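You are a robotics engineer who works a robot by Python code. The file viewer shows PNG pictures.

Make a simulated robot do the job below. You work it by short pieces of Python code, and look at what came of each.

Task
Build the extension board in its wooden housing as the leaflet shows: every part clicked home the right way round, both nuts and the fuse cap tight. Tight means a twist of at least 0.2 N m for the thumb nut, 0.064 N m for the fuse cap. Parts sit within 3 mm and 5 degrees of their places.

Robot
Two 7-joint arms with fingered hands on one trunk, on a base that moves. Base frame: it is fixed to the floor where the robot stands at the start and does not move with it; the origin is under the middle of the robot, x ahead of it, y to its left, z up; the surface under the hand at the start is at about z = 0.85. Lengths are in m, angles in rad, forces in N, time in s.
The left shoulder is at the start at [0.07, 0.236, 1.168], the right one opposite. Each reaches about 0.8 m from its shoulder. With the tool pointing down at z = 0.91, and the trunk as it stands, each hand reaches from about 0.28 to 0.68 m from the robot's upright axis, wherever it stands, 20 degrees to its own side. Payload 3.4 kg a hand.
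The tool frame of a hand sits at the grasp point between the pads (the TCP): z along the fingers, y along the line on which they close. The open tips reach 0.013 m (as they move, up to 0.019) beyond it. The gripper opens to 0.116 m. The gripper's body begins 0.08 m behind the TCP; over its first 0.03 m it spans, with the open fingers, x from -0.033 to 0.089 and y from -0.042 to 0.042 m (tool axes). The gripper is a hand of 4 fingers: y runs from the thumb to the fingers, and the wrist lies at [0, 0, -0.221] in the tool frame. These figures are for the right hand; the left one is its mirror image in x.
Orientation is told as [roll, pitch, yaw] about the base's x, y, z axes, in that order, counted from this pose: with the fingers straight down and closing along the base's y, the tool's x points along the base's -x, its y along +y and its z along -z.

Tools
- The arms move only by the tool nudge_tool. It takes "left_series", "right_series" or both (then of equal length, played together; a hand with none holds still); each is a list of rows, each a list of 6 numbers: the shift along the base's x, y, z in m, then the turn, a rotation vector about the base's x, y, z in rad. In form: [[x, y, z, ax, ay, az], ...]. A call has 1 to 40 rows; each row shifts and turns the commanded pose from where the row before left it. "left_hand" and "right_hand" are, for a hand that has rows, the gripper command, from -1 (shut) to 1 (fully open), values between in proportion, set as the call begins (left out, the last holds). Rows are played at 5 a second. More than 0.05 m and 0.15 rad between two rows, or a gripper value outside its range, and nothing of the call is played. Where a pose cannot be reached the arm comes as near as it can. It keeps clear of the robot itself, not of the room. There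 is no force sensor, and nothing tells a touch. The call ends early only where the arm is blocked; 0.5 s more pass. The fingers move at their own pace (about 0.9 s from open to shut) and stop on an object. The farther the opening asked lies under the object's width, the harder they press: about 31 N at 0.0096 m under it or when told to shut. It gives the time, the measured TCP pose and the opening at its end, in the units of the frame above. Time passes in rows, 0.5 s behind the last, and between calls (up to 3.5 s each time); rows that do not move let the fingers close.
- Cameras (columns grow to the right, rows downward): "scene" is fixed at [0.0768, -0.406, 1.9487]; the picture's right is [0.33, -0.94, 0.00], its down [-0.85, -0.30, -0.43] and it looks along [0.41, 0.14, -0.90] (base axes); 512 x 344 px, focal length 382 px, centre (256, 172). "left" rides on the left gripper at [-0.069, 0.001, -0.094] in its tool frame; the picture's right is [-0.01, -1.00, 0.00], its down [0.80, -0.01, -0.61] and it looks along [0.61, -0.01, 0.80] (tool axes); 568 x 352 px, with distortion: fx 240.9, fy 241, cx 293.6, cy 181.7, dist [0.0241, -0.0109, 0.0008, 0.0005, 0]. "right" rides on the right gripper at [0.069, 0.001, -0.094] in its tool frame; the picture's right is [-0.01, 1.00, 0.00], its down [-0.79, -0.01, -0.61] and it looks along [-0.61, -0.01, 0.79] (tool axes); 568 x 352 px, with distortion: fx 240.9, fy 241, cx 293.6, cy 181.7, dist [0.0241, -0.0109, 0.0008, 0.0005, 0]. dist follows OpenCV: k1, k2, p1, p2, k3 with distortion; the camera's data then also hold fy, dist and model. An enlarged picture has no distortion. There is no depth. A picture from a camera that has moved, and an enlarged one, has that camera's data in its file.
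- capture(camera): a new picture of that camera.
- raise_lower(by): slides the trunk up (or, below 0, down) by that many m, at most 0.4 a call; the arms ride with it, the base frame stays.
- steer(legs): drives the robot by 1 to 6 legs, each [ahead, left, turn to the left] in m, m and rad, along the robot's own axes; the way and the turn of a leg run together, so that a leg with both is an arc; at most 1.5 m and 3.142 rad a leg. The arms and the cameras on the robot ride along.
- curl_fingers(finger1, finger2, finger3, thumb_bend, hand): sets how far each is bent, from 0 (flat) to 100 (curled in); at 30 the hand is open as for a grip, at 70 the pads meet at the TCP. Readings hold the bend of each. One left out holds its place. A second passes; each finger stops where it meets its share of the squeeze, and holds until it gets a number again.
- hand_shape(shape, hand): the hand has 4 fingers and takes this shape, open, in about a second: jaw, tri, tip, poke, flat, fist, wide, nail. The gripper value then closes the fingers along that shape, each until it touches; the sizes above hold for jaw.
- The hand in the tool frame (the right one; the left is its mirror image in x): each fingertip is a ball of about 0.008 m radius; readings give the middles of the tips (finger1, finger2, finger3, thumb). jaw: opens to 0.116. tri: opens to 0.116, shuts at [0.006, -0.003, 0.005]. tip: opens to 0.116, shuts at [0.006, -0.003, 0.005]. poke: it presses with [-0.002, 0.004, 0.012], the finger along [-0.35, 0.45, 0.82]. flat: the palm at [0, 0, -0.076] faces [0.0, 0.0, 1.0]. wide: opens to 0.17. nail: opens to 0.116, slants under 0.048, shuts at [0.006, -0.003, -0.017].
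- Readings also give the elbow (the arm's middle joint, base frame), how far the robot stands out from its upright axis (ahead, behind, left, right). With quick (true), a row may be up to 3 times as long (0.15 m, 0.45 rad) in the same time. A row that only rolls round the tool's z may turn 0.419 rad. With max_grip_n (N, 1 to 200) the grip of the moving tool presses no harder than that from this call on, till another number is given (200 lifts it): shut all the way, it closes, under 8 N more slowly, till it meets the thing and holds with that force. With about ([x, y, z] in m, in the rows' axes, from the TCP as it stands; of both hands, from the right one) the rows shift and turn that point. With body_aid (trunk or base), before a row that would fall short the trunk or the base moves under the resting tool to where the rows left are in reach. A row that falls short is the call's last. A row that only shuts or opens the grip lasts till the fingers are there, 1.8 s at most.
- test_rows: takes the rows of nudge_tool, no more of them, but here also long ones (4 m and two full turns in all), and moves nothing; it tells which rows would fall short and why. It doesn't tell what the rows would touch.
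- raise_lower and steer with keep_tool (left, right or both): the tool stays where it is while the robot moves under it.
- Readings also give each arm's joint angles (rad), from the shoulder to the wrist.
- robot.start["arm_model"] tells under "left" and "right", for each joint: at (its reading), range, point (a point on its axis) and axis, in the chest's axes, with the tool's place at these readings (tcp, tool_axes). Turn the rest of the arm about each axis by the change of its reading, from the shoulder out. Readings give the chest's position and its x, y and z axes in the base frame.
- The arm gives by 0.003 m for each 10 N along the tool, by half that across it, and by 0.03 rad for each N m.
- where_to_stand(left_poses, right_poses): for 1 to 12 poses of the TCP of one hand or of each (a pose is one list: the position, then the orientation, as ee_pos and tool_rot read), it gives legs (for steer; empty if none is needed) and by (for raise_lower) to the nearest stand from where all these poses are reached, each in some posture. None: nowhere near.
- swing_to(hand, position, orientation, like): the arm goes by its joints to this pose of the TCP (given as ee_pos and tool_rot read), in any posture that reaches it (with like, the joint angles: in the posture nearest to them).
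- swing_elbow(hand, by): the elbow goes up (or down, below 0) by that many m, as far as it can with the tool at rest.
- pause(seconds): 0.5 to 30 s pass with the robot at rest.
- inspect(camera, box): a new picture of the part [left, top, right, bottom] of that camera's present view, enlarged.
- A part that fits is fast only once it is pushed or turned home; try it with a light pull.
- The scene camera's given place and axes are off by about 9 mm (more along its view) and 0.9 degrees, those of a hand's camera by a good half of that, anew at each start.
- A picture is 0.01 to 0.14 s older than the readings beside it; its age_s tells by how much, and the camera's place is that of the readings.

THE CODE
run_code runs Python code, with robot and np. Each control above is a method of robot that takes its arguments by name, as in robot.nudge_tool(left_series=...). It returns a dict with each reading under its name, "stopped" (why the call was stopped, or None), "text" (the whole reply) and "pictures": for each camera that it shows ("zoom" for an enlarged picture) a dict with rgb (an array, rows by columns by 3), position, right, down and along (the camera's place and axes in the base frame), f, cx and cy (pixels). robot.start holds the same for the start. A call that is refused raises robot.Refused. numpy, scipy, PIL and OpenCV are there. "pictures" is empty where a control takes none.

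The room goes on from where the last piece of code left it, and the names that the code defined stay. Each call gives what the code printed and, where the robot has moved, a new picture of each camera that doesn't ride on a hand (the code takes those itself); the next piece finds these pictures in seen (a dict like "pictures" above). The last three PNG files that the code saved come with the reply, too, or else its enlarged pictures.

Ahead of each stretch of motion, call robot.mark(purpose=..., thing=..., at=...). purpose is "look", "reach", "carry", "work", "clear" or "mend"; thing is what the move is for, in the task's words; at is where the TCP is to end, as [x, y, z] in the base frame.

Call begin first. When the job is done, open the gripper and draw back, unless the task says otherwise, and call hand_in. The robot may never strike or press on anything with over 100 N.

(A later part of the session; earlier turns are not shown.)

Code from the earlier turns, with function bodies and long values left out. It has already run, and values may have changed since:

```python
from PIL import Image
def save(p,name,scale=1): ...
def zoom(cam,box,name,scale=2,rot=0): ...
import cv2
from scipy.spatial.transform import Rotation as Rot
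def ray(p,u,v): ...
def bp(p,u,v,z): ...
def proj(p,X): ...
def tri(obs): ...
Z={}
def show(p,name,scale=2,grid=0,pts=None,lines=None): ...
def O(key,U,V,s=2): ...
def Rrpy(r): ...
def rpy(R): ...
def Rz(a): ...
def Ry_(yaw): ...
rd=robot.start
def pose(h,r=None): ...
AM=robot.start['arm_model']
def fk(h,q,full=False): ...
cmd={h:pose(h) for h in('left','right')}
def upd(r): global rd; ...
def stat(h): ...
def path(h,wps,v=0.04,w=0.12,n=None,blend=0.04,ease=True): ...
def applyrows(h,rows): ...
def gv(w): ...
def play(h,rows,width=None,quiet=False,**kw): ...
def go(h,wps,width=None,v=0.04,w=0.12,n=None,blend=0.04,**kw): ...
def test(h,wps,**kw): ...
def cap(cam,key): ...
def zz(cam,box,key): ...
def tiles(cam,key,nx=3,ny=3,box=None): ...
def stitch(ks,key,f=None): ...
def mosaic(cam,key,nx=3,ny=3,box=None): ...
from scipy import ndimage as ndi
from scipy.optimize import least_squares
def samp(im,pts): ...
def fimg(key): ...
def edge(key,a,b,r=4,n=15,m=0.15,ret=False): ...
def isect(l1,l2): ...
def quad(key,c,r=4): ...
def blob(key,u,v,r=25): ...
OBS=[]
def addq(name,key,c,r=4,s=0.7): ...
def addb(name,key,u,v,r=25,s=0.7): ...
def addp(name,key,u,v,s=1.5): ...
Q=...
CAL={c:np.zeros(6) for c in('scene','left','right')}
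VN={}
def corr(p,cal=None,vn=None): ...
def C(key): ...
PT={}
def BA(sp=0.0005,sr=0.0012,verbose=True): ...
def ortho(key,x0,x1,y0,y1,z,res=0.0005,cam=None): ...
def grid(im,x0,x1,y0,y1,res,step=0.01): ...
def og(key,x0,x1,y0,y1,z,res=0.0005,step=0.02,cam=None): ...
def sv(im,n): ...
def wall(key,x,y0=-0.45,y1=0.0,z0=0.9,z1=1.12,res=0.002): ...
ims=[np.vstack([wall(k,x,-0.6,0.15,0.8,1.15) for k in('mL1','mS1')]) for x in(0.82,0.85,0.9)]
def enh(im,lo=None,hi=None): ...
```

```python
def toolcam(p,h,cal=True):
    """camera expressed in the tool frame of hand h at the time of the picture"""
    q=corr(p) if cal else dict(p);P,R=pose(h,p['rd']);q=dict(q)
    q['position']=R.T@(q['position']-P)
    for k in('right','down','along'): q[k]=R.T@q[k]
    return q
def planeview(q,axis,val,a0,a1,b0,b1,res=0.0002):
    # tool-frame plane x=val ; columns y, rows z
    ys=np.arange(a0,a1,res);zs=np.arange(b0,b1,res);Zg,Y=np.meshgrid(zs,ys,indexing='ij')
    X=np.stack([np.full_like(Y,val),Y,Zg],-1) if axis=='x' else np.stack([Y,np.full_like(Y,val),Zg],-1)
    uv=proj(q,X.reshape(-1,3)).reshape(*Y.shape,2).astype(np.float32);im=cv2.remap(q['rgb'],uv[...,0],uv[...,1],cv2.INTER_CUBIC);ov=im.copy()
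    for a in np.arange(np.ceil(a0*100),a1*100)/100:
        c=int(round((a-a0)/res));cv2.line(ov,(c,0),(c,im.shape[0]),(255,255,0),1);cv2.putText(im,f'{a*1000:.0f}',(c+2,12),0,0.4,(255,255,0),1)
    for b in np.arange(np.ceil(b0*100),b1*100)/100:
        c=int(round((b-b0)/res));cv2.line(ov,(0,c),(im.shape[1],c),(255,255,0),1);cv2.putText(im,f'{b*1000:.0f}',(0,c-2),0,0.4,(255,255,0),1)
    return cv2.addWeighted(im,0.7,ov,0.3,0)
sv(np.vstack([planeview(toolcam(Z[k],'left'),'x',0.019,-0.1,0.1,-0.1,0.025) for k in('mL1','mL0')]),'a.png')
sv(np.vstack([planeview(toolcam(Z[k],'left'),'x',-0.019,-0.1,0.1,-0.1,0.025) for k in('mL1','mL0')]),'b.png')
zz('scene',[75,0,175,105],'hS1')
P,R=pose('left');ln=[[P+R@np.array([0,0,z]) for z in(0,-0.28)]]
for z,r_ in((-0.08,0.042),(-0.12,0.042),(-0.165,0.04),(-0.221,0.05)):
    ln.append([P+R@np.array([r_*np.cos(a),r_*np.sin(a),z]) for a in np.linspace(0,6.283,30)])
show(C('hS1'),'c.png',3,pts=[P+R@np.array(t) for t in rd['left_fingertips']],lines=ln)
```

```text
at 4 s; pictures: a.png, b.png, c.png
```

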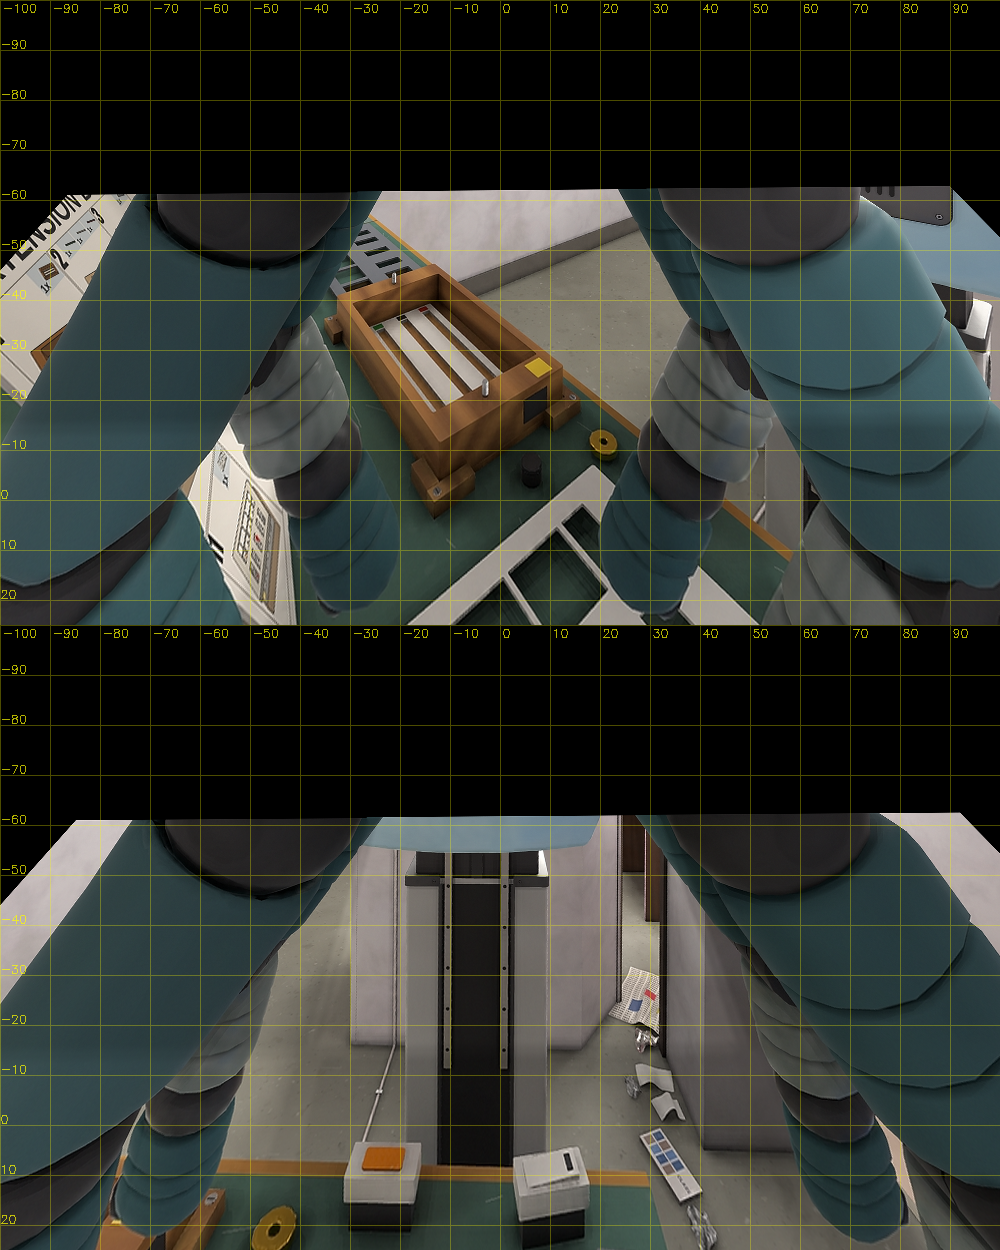

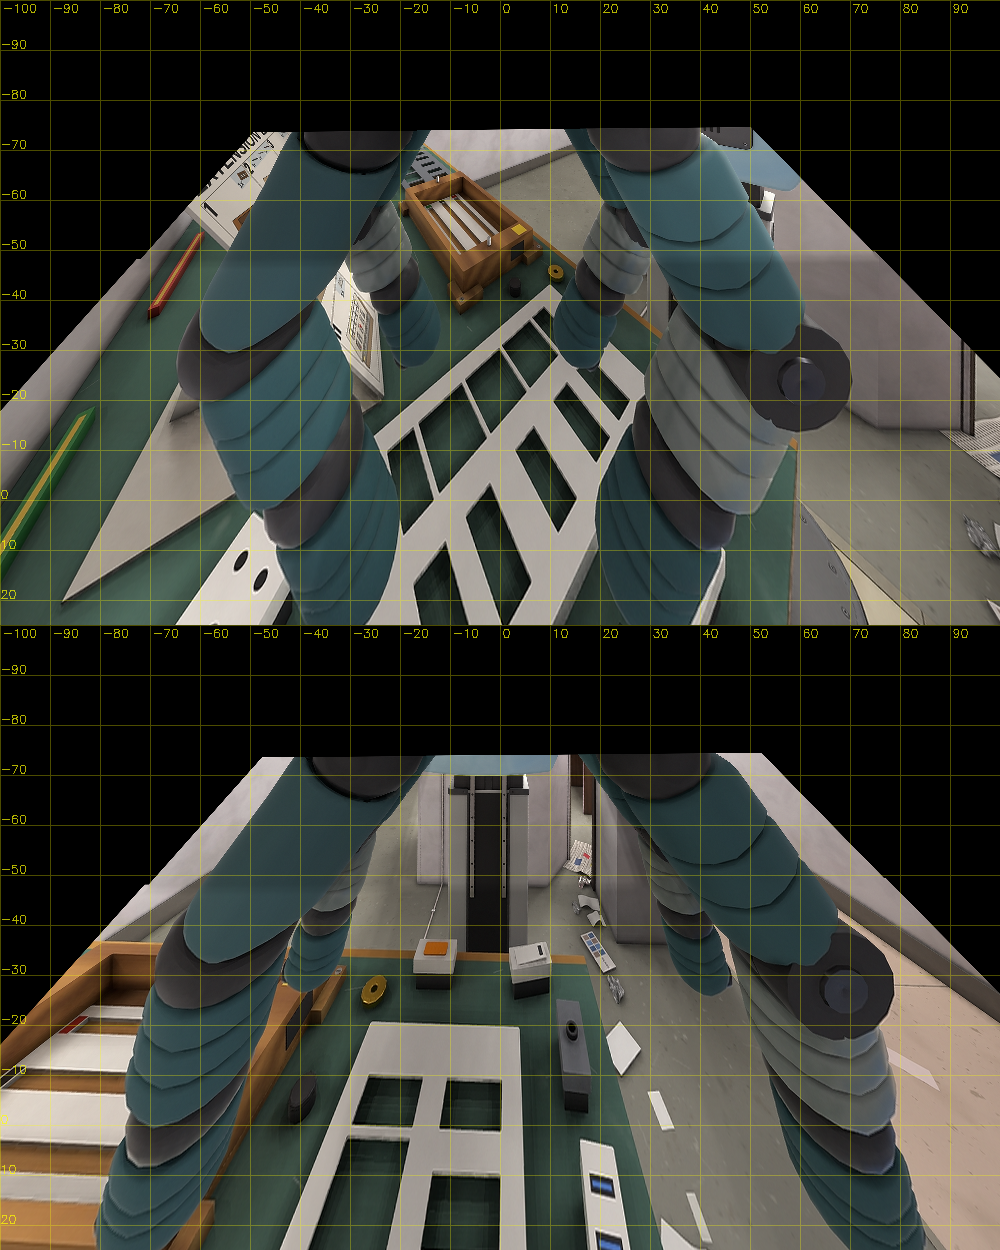

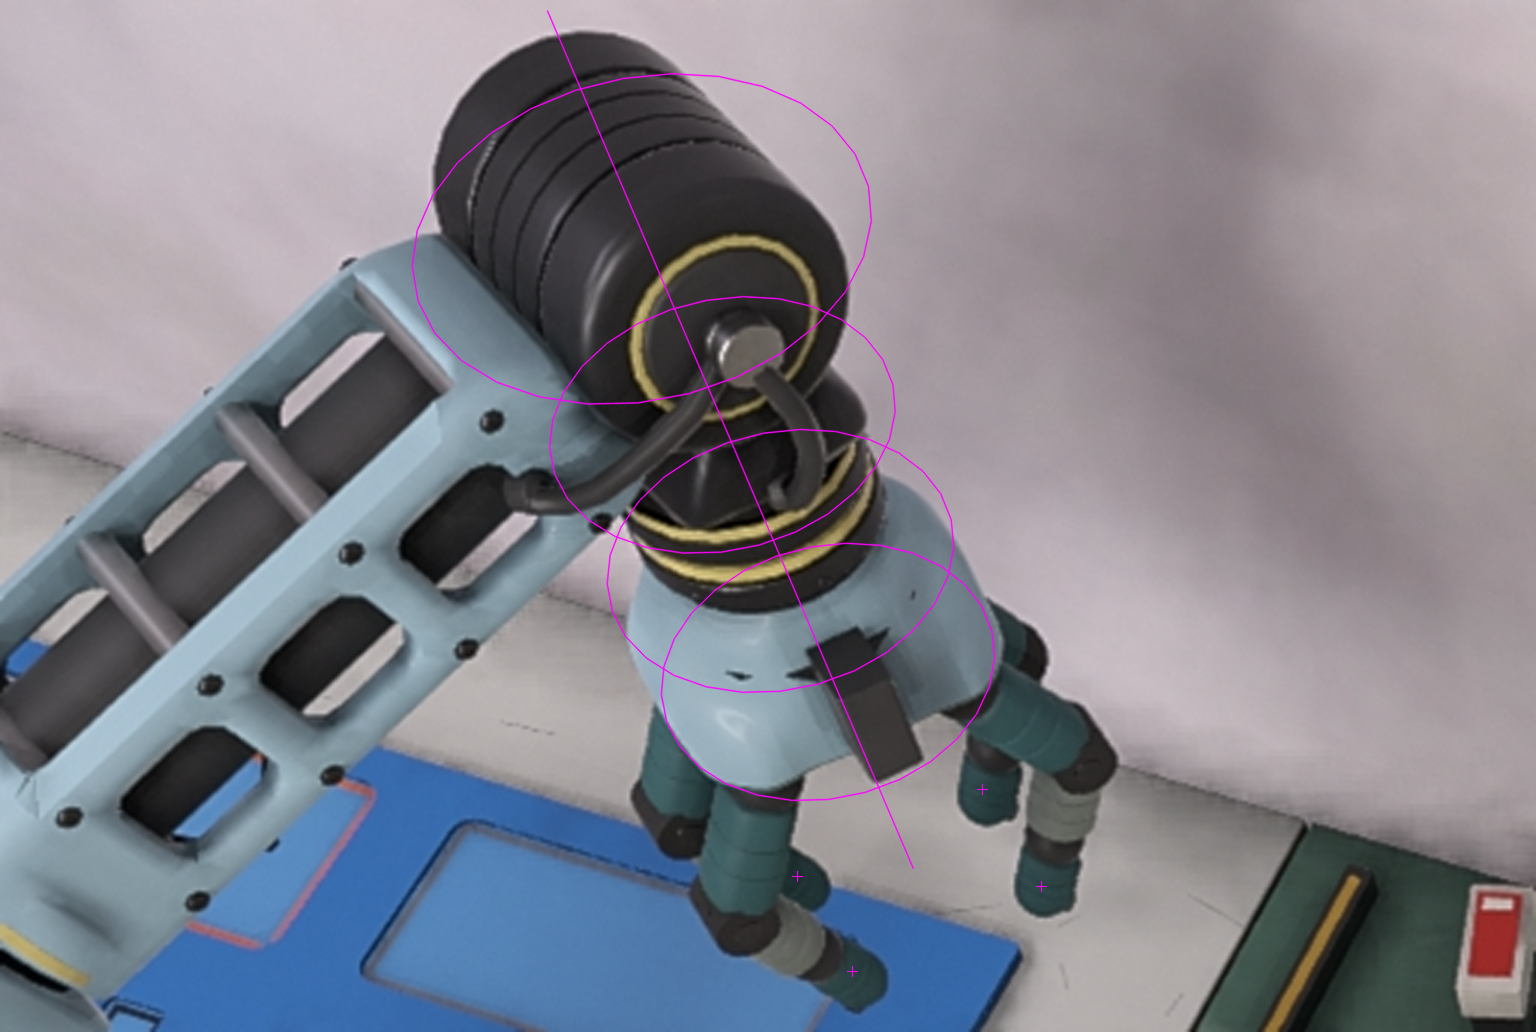

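```python
def chestpose(bx,by,hd,dz=0): return np.array([bx,by,1.168+dz]),Rz(hd)
def ik(h,P,R,ch,q0,elb=None,it=150):
    cp,cR=ch;Pt=cR.T@(np.array(P)-cp);Rt=cR.T@R;q=np.array(q0,float);rg=np.array(AM[h]['range'])
    for _ in range(it):
        p,r,pts,ax=fk(h,q,True);e=np.r_[Pt-p,0.3*Rot.from_matrix(Rt@r.T).as_rotvec()]
        J=np.vstack([np.cross(ax,p-pts).T,0.3*ax.T]);Ji=J.T@np.linalg.inv(J@J.T+1e-4*np.eye(6))
        dq=Ji@e
        g=-(q-rg.mean(1))/(rg[:,1]-rg[:,0])**2*0.5
        dq+=(np.eye(7)-np.linalg.pinv(J)@J)@g
        dq*=min(1,0.3/np.abs(dq).max());q=np.clip(q+dq,rg[:,0],rg[:,1])
        if np.abs(dq).max()<3e-3: break
    p,r,pts,ax=fk(h,q,True)
    return q,np.linalg.norm(e),cp+pts@cR.T
def Rx(a): return Rot.from_rotvec([a,0,0]).as_matrix()
def Ryy(a): return Rot.from_rotvec([0,a,0]).as_matrix()
tg=dict(black=([0.728,0.1,0.86],Ry_(0)),green=([0.775,-0.185,0.868],Rx(-0.6)@Ry_(-1.57)),gro=([0.381,-0.29,0.87],Ry_(-1.59)),groG=([0.41,-0.29,0.87],Ryy(-0.26)@Ry_(-1.59)),sB=([0.779,-0.05,0.88],Ry_(0.2+3.14)),sA=([0.70,0.02,0.88],Ry_(0.45)),red=([0.79,0.025,0.88],Ry_(2.8)),s3=([0.41,-0.34,0.92],Ry_(1.55)),s1=([0.41,-0.24,0.92],Ry_(1.55)),redp=([0.35,-0.2,0.92],Ry_(3.12)))
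for st in[(0.10,-0.07,-0.6),(0.08,-0.08,-0.7)]:
    print(st)
    for n,(P,R) in tg.items():
        q0=list(rd['left_joint angles']);q0[6]=np.clip((rpy(R)[2]%6.283 if n in('sB','red','redp') else rpy(R)[2])-1.0,-2.5,2.5)
        q,e,pts=ik('left',P,R,chestpose(*st),q0);print(n,np.round(q,2),round(e,4),'elbow',np.round(pts[3],2),'wr',np.round(pts[5],2))
```

```text
(0.1, -0.07, -0.6)
black [ 0.75  1.43 -0.93  1.58 -1.68  1.41 -0.84] 0.0 elbow [0.49 0.28 1.13] wr [0.73 0.1  1.08]
green [ 1.15  0.86 -1.25  1.11 -1.34  1.03 -2.48] 0.0 elbow [0.55 0.14 1.1 ] wr [ 0.77 -0.06  1.05]
gro [ 1.51  0.25 -1.75  1.84 -1.68  1.4  -0.95] 0.0001 elbow [ 0.54 -0.03  1.15] wr [ 0.38 -0.29  1.09]
groG [ 1.57  0.17 -1.83  1.86 -1.84  1.5  -0.83] 0.0 elbow [ 0.53 -0.05  1.16] wr [ 0.35 -0.29  1.08]
sB [ 1.31  0.93 -1.38  1.17 -1.71  1.5   2.6 ] 0.0 elbow [0.55 0.15 1.13] wr [ 0.78 -0.05  1.1 ]
sA [ 0.93  1.31 -1.03  1.72 -1.74  1.51 -0.15] 0.0 elbow [0.5  0.25 1.12] wr [0.7  0.02 1.1 ]
red [ 1.2   1.09 -1.23  1.2  -1.73  1.52  1.92] 0.0 elbow [0.54 0.2  1.12] wr [0.79 0.03 1.1 ]
s3 [ 1.59  0.14 -1.68  1.59 -1.55  1.47  2.02] 0.0 elbow [ 0.52 -0.06  1.17] wr [ 0.41 -0.34  1.14]
s1 [ 1.59  0.47 -1.68  2.04 -1.6   1.48  2.15] 0.0002 elbow [0.56 0.03 1.17] wr [ 0.41 -0.24  1.14]
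redp [ 0.4  -0.08 -0.83  2.38 -2.8   2.01  3.  ] 0.2629 elbow [ 0.37 -0.02  0.93] wr [ 0.33 -0.18  1.18]
(0.08, -0.08, -0.7)
black [ 0.53  1.6  -0.82  1.54 -1.54  1.28 -0.92] 0.0 elbow [0.48 0.25 1.17] wr [0.73 0.1  1.08]
green [ 1.05  1.02 -1.13  1.13 -1.32  1.05 -2.53] 0.0 elbow [0.54 0.13 1.1 ] wr [ 0.77 -0.06  1.05]
gro [ 1.5   0.45 -1.75  1.96 -1.71  1.41 -0.93] 0.0001 elbow [ 0.54 -0.04  1.14] wr [ 0.38 -0.29  1.09]
groG [ 1.56  0.37 -1.83  1.98 -1.87  1.52 -0.81] 0.0 elbow [ 0.53 -0.06  1.16] wr [ 0.35 -0.29  1.08]
sB [ 1.19  1.09 -1.22  1.19 -1.74  1.52  2.54] 0.0 elbow [0.54 0.14 1.12] wr [ 0.78 -0.05  1.1 ]
sA [ 0.69  1.49 -0.85  1.71 -1.66  1.43 -0.22] 0.0 elbow [0.49 0.24 1.15] wr [0.7  0.02 1.1 ]
red [ 1.06  1.22 -1.09  1.18 -1.73  1.51  1.85] 0.0 elbow [0.53 0.18 1.12] wr [0.79 0.03 1.1 ]
s3 [ 1.59  0.35 -1.67  1.73 -1.57  1.48  2.06] 0.0 elbow [ 0.53 -0.06  1.17] wr [ 0.41 -0.34  1.14]
s1 [ 1.56  0.69 -1.65  2.15 -1.63  1.5   2.15] 0.0 elbow [0.56 0.03 1.16] wr [ 0.41 -0.24  1.14]
redp [ 0.4   0.05 -0.74  2.51 -2.69  2.01  3.  ] 0.2876 elbow [ 0.38 -0.03  0.92] wr [ 0.32 -0.17  1.19]
at 4 s; pictures: none, as the robot has not moved
```

```python
def leg_to(x,y,hd):
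    bx,by,bh=rd['robot x, y, heading'];th=hd-bh;d=Rz(-bh)[:2,:2]@np.array([x-bx,y-by])
    if abs(th)>1e-4: d=np.linalg.solve(np.array([[np.sin(th),-(1-np.cos(th))],[1-np.cos(th),np.sin(th)]])/th,d)
    return [float(d[0]),float(d[1]),float(th)]
def resync(h): cmd[h]=pose(h)
def drive(x,y,hd,**kw):
    r=upd(robot.steer(legs=[leg_to(x,y,hd)],**kw))
    print('base',rd['robot x, y, heading'],'chest',rd['chest position'],'t',rd['time'])
    for h in('left','right'): resync(h);stat(h);print('  elbow',rd[h+'_elbow'])
    return r
robot.mark(purpose='reach',thing='black bar',at=[0.728,0.10,0.86])
r=drive(0.09,-0.06,-0.6,keep_tool='left')
print(r['text'][:200])
```

```text
base [0.0711, -0.0427, -0.482] chest [0.0732, -0.0418, 1.17] t 8.1
left pos [0.5959 0.0973 1.1195] rot [-0.001 -0.002  0.899] err mm [0. 0. 0.] erot [0. 0. 0.] w 0.0387 q [1.941, 1.325, -1.442, 1.859, -1.332, 2.005, 0.401]
  elbow [0.4387, 0.3235, 1.2079]
right pos [ 0.24   -0.5444  1.1134] rot [ 0.001  0.002 -0.48 ] err mm [0. 0. 0.] erot [0. 0. 0.] w 0.1162 q [0.044, 2.107, 0.195, 1.936, -0.986, 1.583, 1.981]
  elbow [-0.0636, -0.4987, 1.3132]
time: 8.1
left_ee_pos: [0.5959, 0.0973, 1.1195]
left_tool_rot: [-0.001, -0.002, 0.899]
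left_width: 0.0387
left_shape: jaw
left_bend: [56.0, 56.0, 56.0, 57.0]
left_fingertips: [[-0.0193, 0.0273, 0.0053
at 8 s; pictures: scene
```

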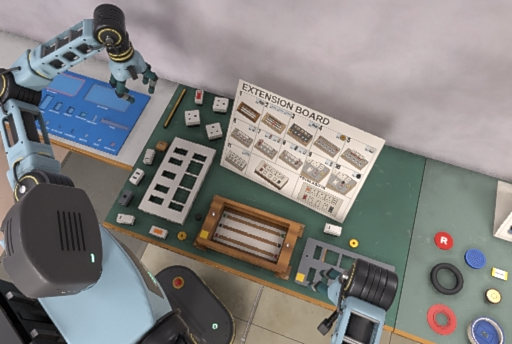

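```python
print(r['text'][-700:])
mosaic('scene','mS2',3,2,(185,185,400,320));mosaic('right','mR2',3,2,(0,0,568,235))
show(Z['mS2'],'a.png',1);show(Z['mR2'],'b.png',1)
```

```text
]
left_elbow: [0.4387, 0.3235, 1.2079]
right_ee_pos: [0.24, -0.5444, 1.1134]
right_tool_rot: [0.001, 0.002, -0.48]
right_width: 0.1162
right_shape: jaw
right_bend: [30.0, 30.0, 30.0, 30.0]
right_fingertips: [[0.019, 0.0657, 0.0049], [-0.019, 0.0668, 0.0053], [-0.0184, -0.0665, 0.0042], [0.0194, -0.066, 0.0045]]
right_joint angles: [0.044, 2.107, 0.195, 1.936, -0.986, 1.583, 1.981]
right_elbow: [-0.0636, -0.4987, 1.3132]
trunk travel left (down, up): [-0.677, 0.263]
robot x, y, heading: [0.0711, -0.0427, -0.482]
stands out: [0.466, 0.263, 0.559, 0.543]
chest position: [0.0732, -0.0418, 1.17]
chest axes: [[0.8869, -0.462, -0.0015], [0.462, 0.8869, 0.0], [0.0013, -0.0007, 1.0]]
cut short: leg 1
at 8 s; pictures: a.png, b.png
```

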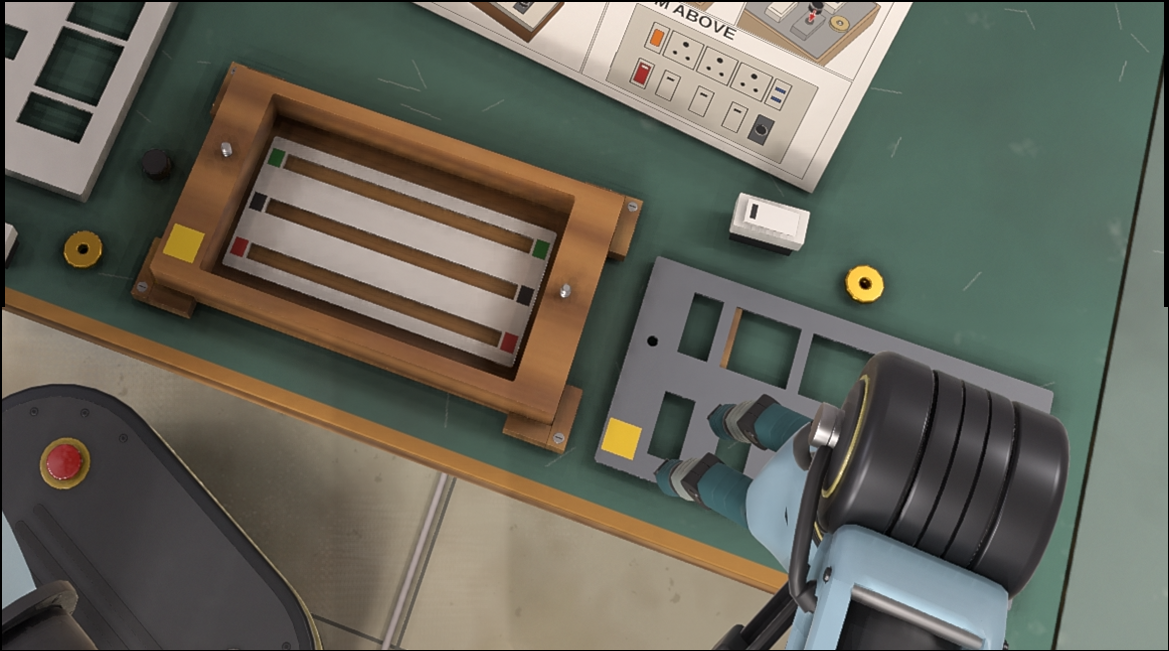

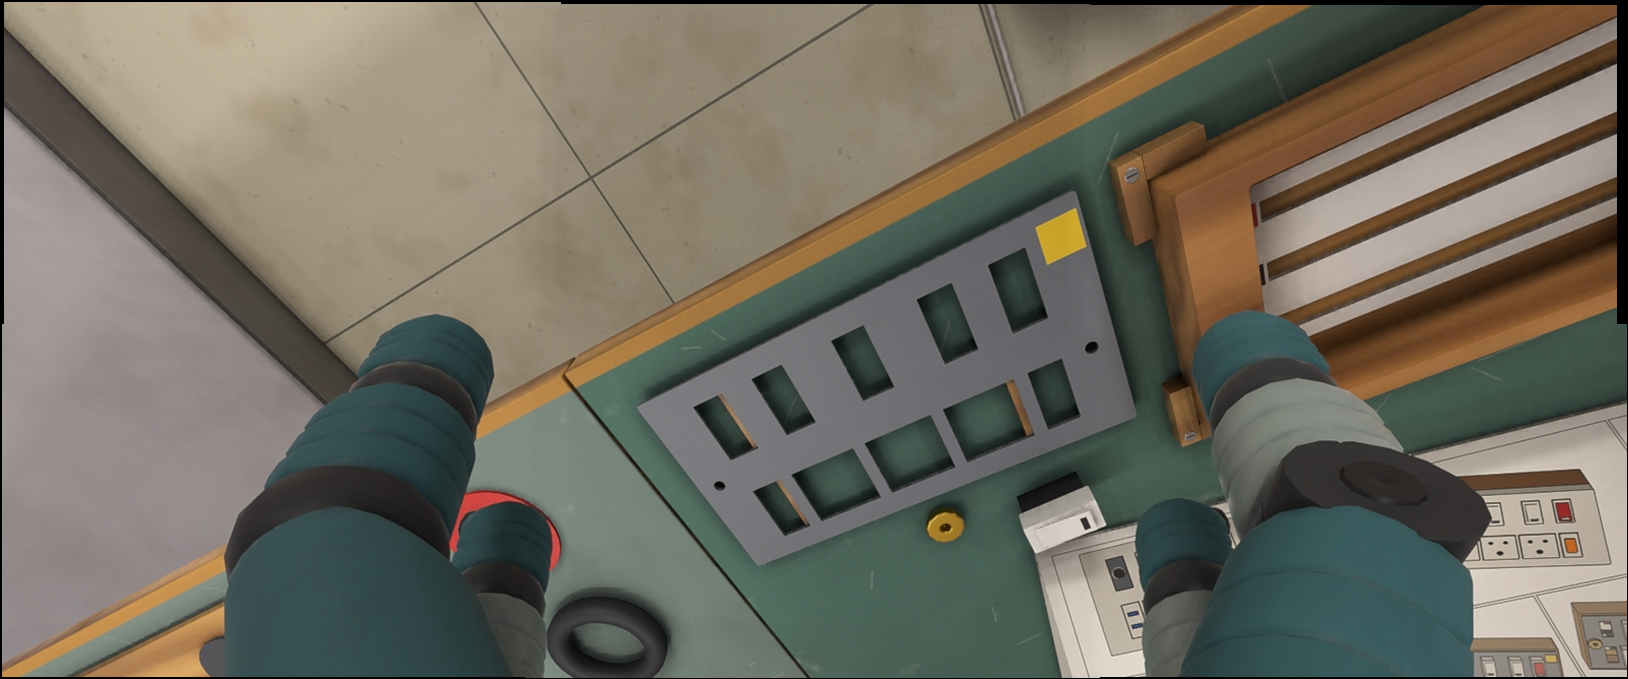

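```python
for n,o in dict(gL=dict(mS2=(276,157)),kL=dict(mS2=(258,202)),rL=dict(mS2=(239,247)),gR=dict(mS2=(540,249)),kR=dict(mS2=(525,295)),rR=dict(mS2=(509,342)),yel=dict(mS2=(183,243)),
  pyel=dict(mS2=(621,439),mR2=(1061,236)),holeL=dict(mS2=(652,341),mR2=(1091,347),mR0=(647,170)),holeR=dict(mR2=(719,485)),swC=dict(mR2=(1085,523),mS2=(753,211))).items():
    for k,(u,v) in o.items(): addb(n,k,u,v,50 if 'yel' in n else 25)
for n,o in dict(scrFR=dict(mS2=(559,438),mR2=(1131,176)),scrBR=dict(mS2=(633,207),mR2=(1190,436)),scrFL=dict(mS2=(142,287)),nutR=dict(mS2=(864,284),mR2=(945,527),mS1=(1286,834)),studR=dict(mS2=(565,288)),studL=dict(mS2=(226,146)),hFRi=dict(mR2=(1249,185),mS2=(513,382))).items():
    for k,(u,v) in o.items(): addp(n,k,u,v)
for k,d in {'mR2':dict(pb1=[(1034,434),(972,461),(943,410),(1014,379)],pb2=[(956,465),(893,491),(864,445),(933,415)],pb3=[(881,494),(822,520),(792,475),(856,448)],pb4=[(810,523),(783,535),(753,491),(783,479)],pb0=[(1080,416),(1048,429),(1028,374),(1063,359)],
  ps0=[(1048,317),(1013,333),(988,265),(1025,248)],ps1=[(978,349),(945,363),(917,299),(951,284)],ps2=[(894,386),(861,400),(831,340),(864,325)],ps3=[(815,420),(786,434),(752,378),(782,365)],ps4=[(758,446),(731,459),(693,407),(723,394)]),
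 'mR0':dict(pb0=[(627,257),(586,257),(569,167),(612,167)]),'mS2':dict(pb0=[(695,292),(725,302),(707,361),(677,350)],ps0=[(665,391),(695,401),(679,462),(647,451)]),
 'mS1':dict(ps2=[(1225,998),(1257,1009),(1241,1075),(1208,1063)],ps3=[(1308,1028),(1340,1039),(1326,1105),(1293,1093)],ps4=[(1373,1050),(1406,1061),(1393,1129),(1359,1117)])}.items():
    for n,c in d.items(): addq(n,k,c,r=3,s=1.0)
robot.mark(purpose='reach',thing='black bar',at=[0.728,0.10,0.86])
r=go('left',[([0.725,0.08,1.02],Ry_(0.65))],width=0.036)
mosaic('left','mL3');show(Z['mL3'],'a.png',1)
```

```text
big shift pb1 mR2 5.268360904032079
left pos [0.7233 0.0783 1.0236] rot [-0.002  0.003  0.651] err mm [-1.7 -1.7  3.6] erot [-0.003  0.001  0.001] w 0.0362 q [1.714, 1.07, -1.532, 1.344, -1.538, 1.742, -0.162]
at 11 s; pictures: scene, a.png
```

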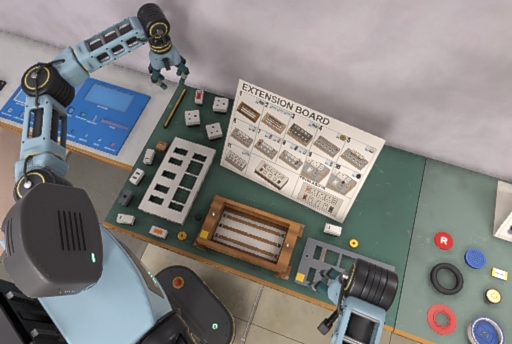

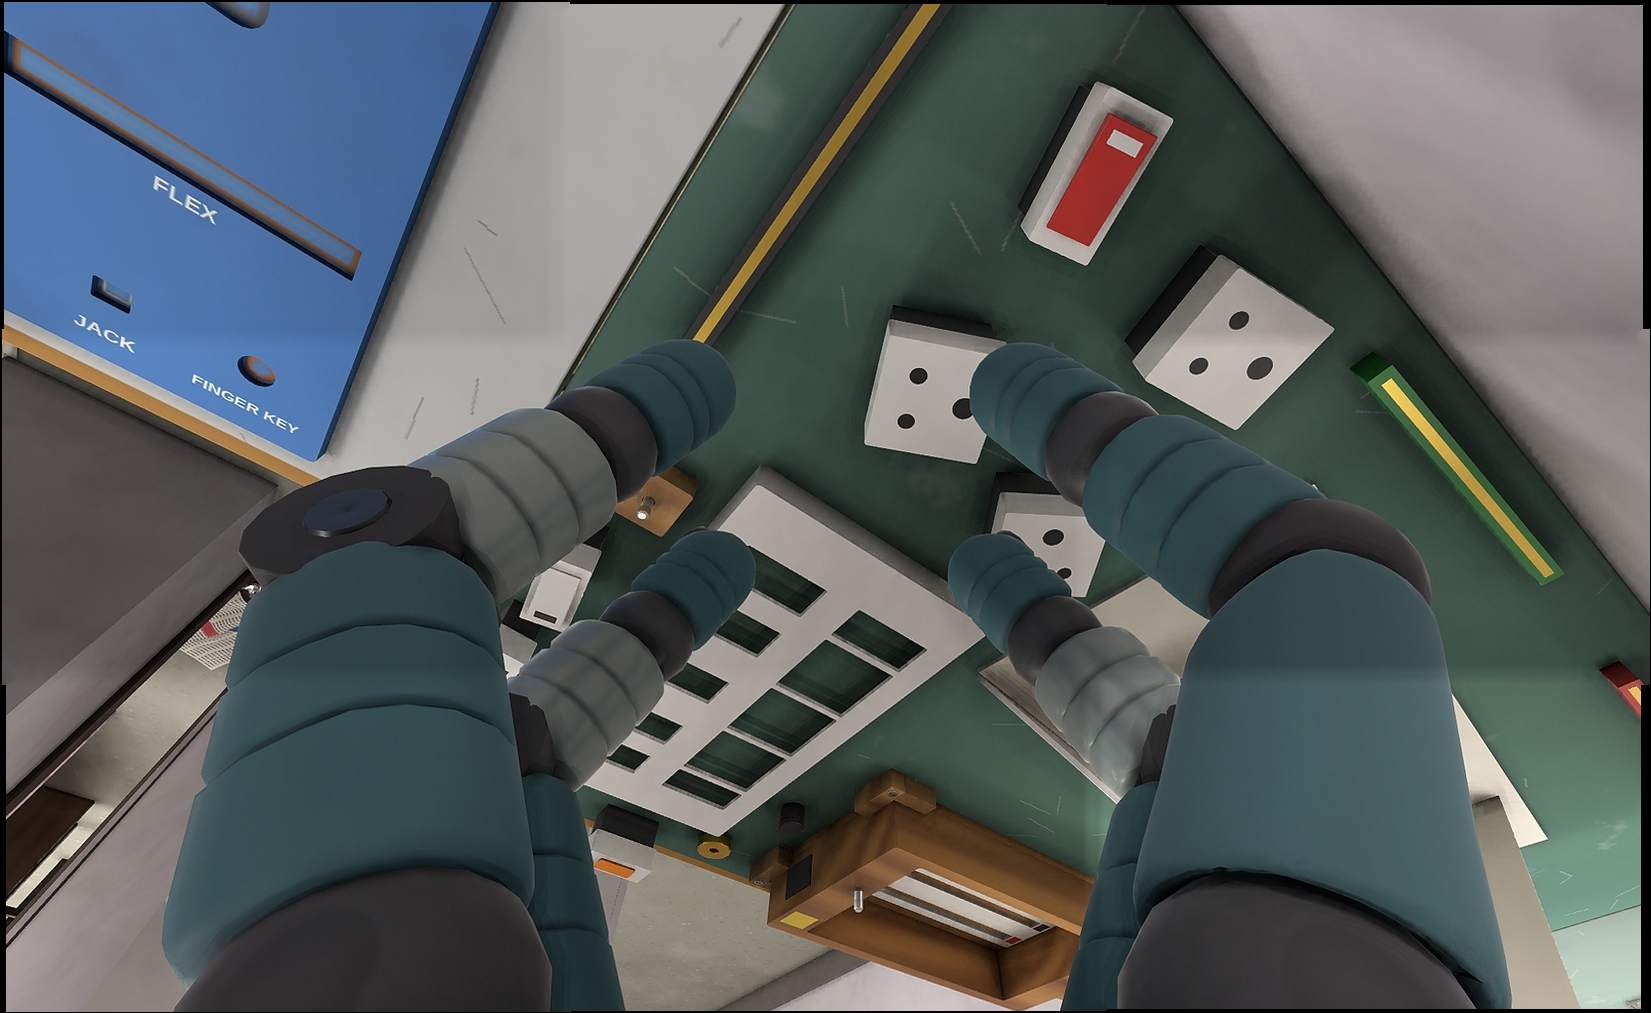

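```python
r_=robot.capture(camera='left');print(r_.keys());print(r_['text'][:400])
def camA(p):
    A=np.array([p['right'],p['down'],p['along']]).T;U,_,Vt=np.linalg.svd(A);return U@Vt
for k,h in(('mL0','left'),('mL1','left'),('mL3','left'),('mR0','right'),('mR2','right')):
    p=Z[k];P,R=pose(h,p['rd']);print(k,R.T@(p['position']-P),Rot.from_matrix(R.T@camA(p)).as_rotvec())
for n,o in dict(sA1=dict(mL3=(918,376)),sA2=dict(mL3=(906,421)),sB0=dict(mL3=(1260,368)),sB1=dict(mL3=(1239,320)),sB2=dict(mL3=(1198,366)),sC0=dict(mL3=(1053,537)),yel=dict(mL3=(798,920)),org=dict(mL3=(615,869)),swA=dict(mL3=(544,616)),redw=dict(mL3=(1125,142),mS1=(559,122))).items():
    for k,(u,v) in o.items(): addb(n,k,u,v,30)
for n,o in dict(scrBL=dict(mL3=(893,794)),scrFL=dict(mL3=(759,883)),nutL=dict(mL3=(713,851)),fuse=dict(mL3=(642,515)),leafBL=dict(mL3=(979,675)),studL=dict(mL3=(858,909)),capT=dict(mL3=(793,823)),key=dict(mL3=(256,370))).items():
    for k,(u,v) in o.items(): addp(n,k,u,v,2)
for n in('cb0','cb1','cb2','cb3','cb4'):
    c=proj(C('mL3'),[PT[f'{n}.{i}'] for i in range(4)]);addq(n,'mL3',c,4,1.0)
addq('gstrip','mL3',[(1393,377),(1554,573),(1546,578),(1381,384)],2);addq('gstrip','mL1',[(1466,268),(1514,489),(1506,491),(1457,271)],2)
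BA()
for n in('gstrip.0','gstrip.1','gstrip.2','gstrip.3','gL','kL','rL','gR','kR','rR','yel','pyel','studL','studR','holeL','holeR','sB0','redw','cs0.0','key'):print(n,PT[n])
sv(og('mL3',0.62,0.86,-0.44,0.14,0.846,0.00035,0.02),'a.png')
show(C('mL3'),'b.png',1,pts=list(PT.values()))
```

```text
dict_keys(['stopped', 'text', 'taken', 'pictures'])
taken
mL0 [-0.0701  0.0007 -0.095 ] [-0.5043  0.5126 -1.518 ]
mL1 [-0.07   -0.0012 -0.0949] [-0.5073  0.5133 -1.5179]
mL3 [-0.0701 -0.0009 -0.0946] [-0.511   0.5132 -1.5186]
mR0 [ 0.0692 -0.0005 -0.0939] [-0.5074 -0.5127  1.5211]
mR2 [ 0.0696 -0.0005 -0.0944] [-0.5092 -0.5134  1.5192]
scene [ 5.1 -5.8  7.5  3.4  5.1  6.9] +- [3.2 3.  3.4 2.4 2.7 2.4]
left [-0.2 -1.6  5.4 -1.  -9.  -2.8] +- [1.  1.9 2.3 2.  2.3 2.2]
right [ 1.5  3.4 -0.8 -1.2 -1.  -5.8] +- [1.6 2.  2.6 3.2 2.6 2.5]
mL0 54 med 0.52 [ 0.   0.  -0.4  0.6 -0.1 -0.5] [('cb4.3', 3.8)]
mL1 55 med 0.35 [-0.1  0.1  0.  -0.   0.5  0.3] []
mL3 42 med 0.72 [ 0.  -0.1  0.3 -0.4 -0.5  0. ] []
mR0 50 med 0.23 [0.  0.3 0.1 0.4 0.1 0.2] [('cb3.3', 7.0)]
mR2 44 med 0.12 [-0.  -0.2 -0.  -0.6  0.1 -0. ] [('pb1.0', 11.1), ('pb1.3', 10.7)]
mS1 100 med 0.21 [0. 0. 0. 0. 0. 0.] [('cb2.0', 11.1), ('cb2.1', 4.1), ('cb4.3', 3.6)]
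mS2 25 med 0.3 [0. 0. 0. 0. 0. 0.] []
gstrip.0 [ 0.8094 -0.1195  0.8603]
gstrip.1 [ 0.8058 -0.2794  0.8608]
gstrip.2 [ 0.8017 -0.2792  0.8609]
gstrip.3 [ 0.8055 -0.1197  0.8599]
gL [ 0.4163 -0.1978  0.8554]
kL [ 0.3841 -0.1973  0.8556]
rL [ 0.352  -0.1967  0.8554]
gR [ 0.4127 -0.3816  0.8569]
kR [ 0.3805 -0.381   0.857 ]
rR [ 0.3484 -0.3804  0.857 ]
yel [ 0.3341 -0.1704  0.8914]
pyel [ 0.3138 -0.4628  0.8599]
studL [ 0.3983 -0.1746  0.9039]
studR [ 0.3802 -0.404   0.9046]
holeL [ 0.378 -0.465  0.859]
holeR [ 0.3596 -0.6944  0.8599]
sB0 [ 0.7801 -0.059   0.8816]
redw [0.7965 0.037  0.8851]
cs0.0 [0.5843 0.035  0.8618]
key [0.53   0.2388 0.8518]
at 11 s; pictures: a.png, b.png
```

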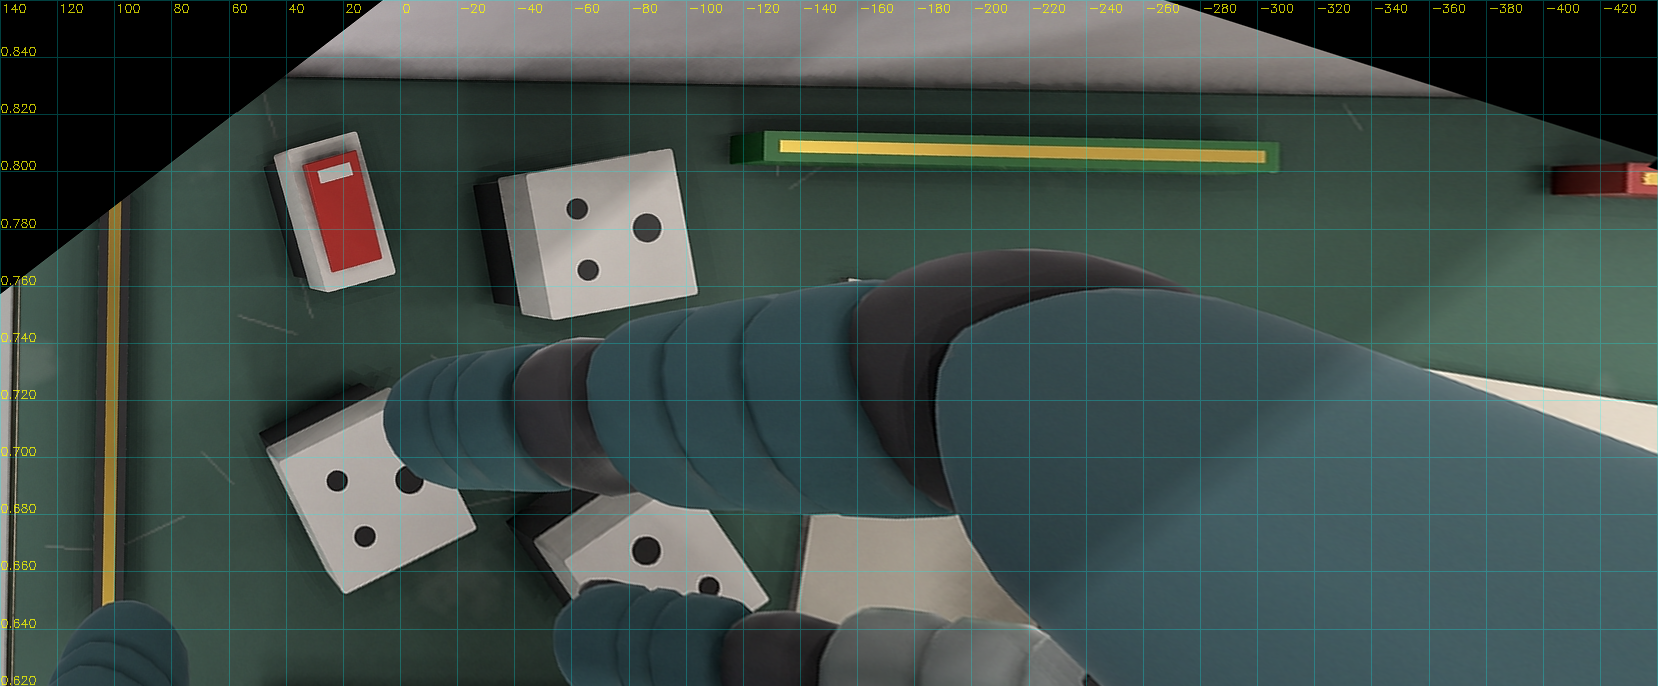

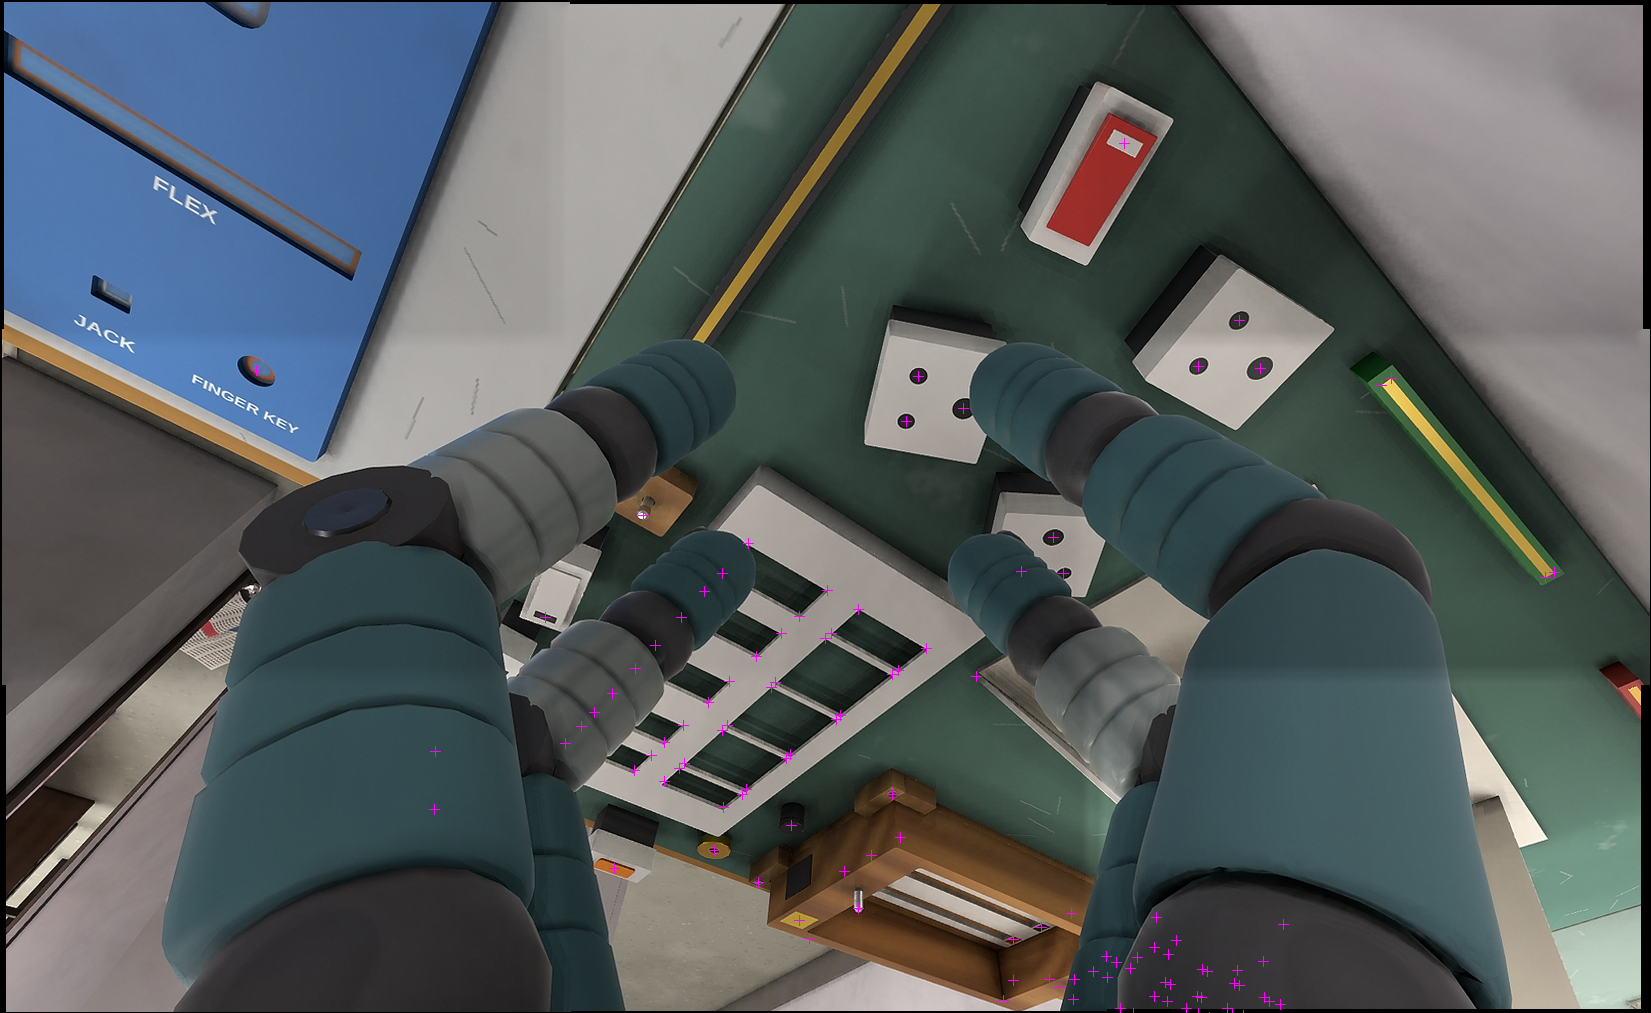

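```python
MNT={'left':(np.array([-0.0701,-0.0005,-0.0948]),Rot.from_rotvec([-0.5075,0.513,-1.5182]).as_matrix()),'right':(np.array([0.0694,-0.0005,-0.0941]),Rot.from_rotvec([-0.5083,-0.513,1.5201]).as_matrix())}
def tcam(p):
    """calibrated camera in the tool frame"""
    t,A=MNT[p['cam']];q=dict(p);q.update(position=t,right=A[:,0],down=A[:,1],along=A[:,2]);return corr(q)
def tpose(key):
    p=Z[key];t,A=MNT[p['cam']];R=camA(p)@A.T;P=p['position']-R@t
    if key in VN: R=Rot.from_rotvec(VN[key][3:]).as_matrix()@R;P=p['position']+VN[key][:3]-R@t
    return P,R
def ballline(c,r,q):
    d=c-q['position'];d/=np.linalg.norm(d);a=np.cross(d,[0,1,0.01]);a/=np.linalg.norm(a);b=np.cross(d,a)
    return [c+r*(np.cos(t)*a+np.sin(t)*b) for t in np.linspace(0,6.283,40)]
ims=[]
for k in('mL0','mL3','mR0'):
    q=tcam(Z[k]);h=Z[k]['cam'];w=Z[k]['rd'][h+'_width']/2+0.008
    show(q,'t.png',1,lines=[ballline(np.array([sx*0.019,sy*w,0.005]),0.008,q) for sx in(1,-1) for sy in(1,-1)])
    ims.append(np.array(Image.open('t.png'))[280:680,300:1420])
sv(cv2.resize(np.vstack(ims),None,fx=1.3,fy=1.3),'a.png')
for z in (0.844,0.848,0.852):
    a=ortho('mL1',0.65,0.79,0.04,0.13,z,0.0003).astype(float);b=ortho('mL3',0.65,0.79,0.04,0.13,z,0.0003).astype(float)
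    ims.append(np.clip(np.dstack([a[...,1]*1.8,b[...,1]*1.6,b[...,1]*1.6]),0,255).astype(np.uint8))
sv(cv2.resize(np.hstack(ims[3:]),None,fx=1.7,fy=1.7),'b.png')
```

```text
at 11 s; pictures: t.png, a.png, b.png
```

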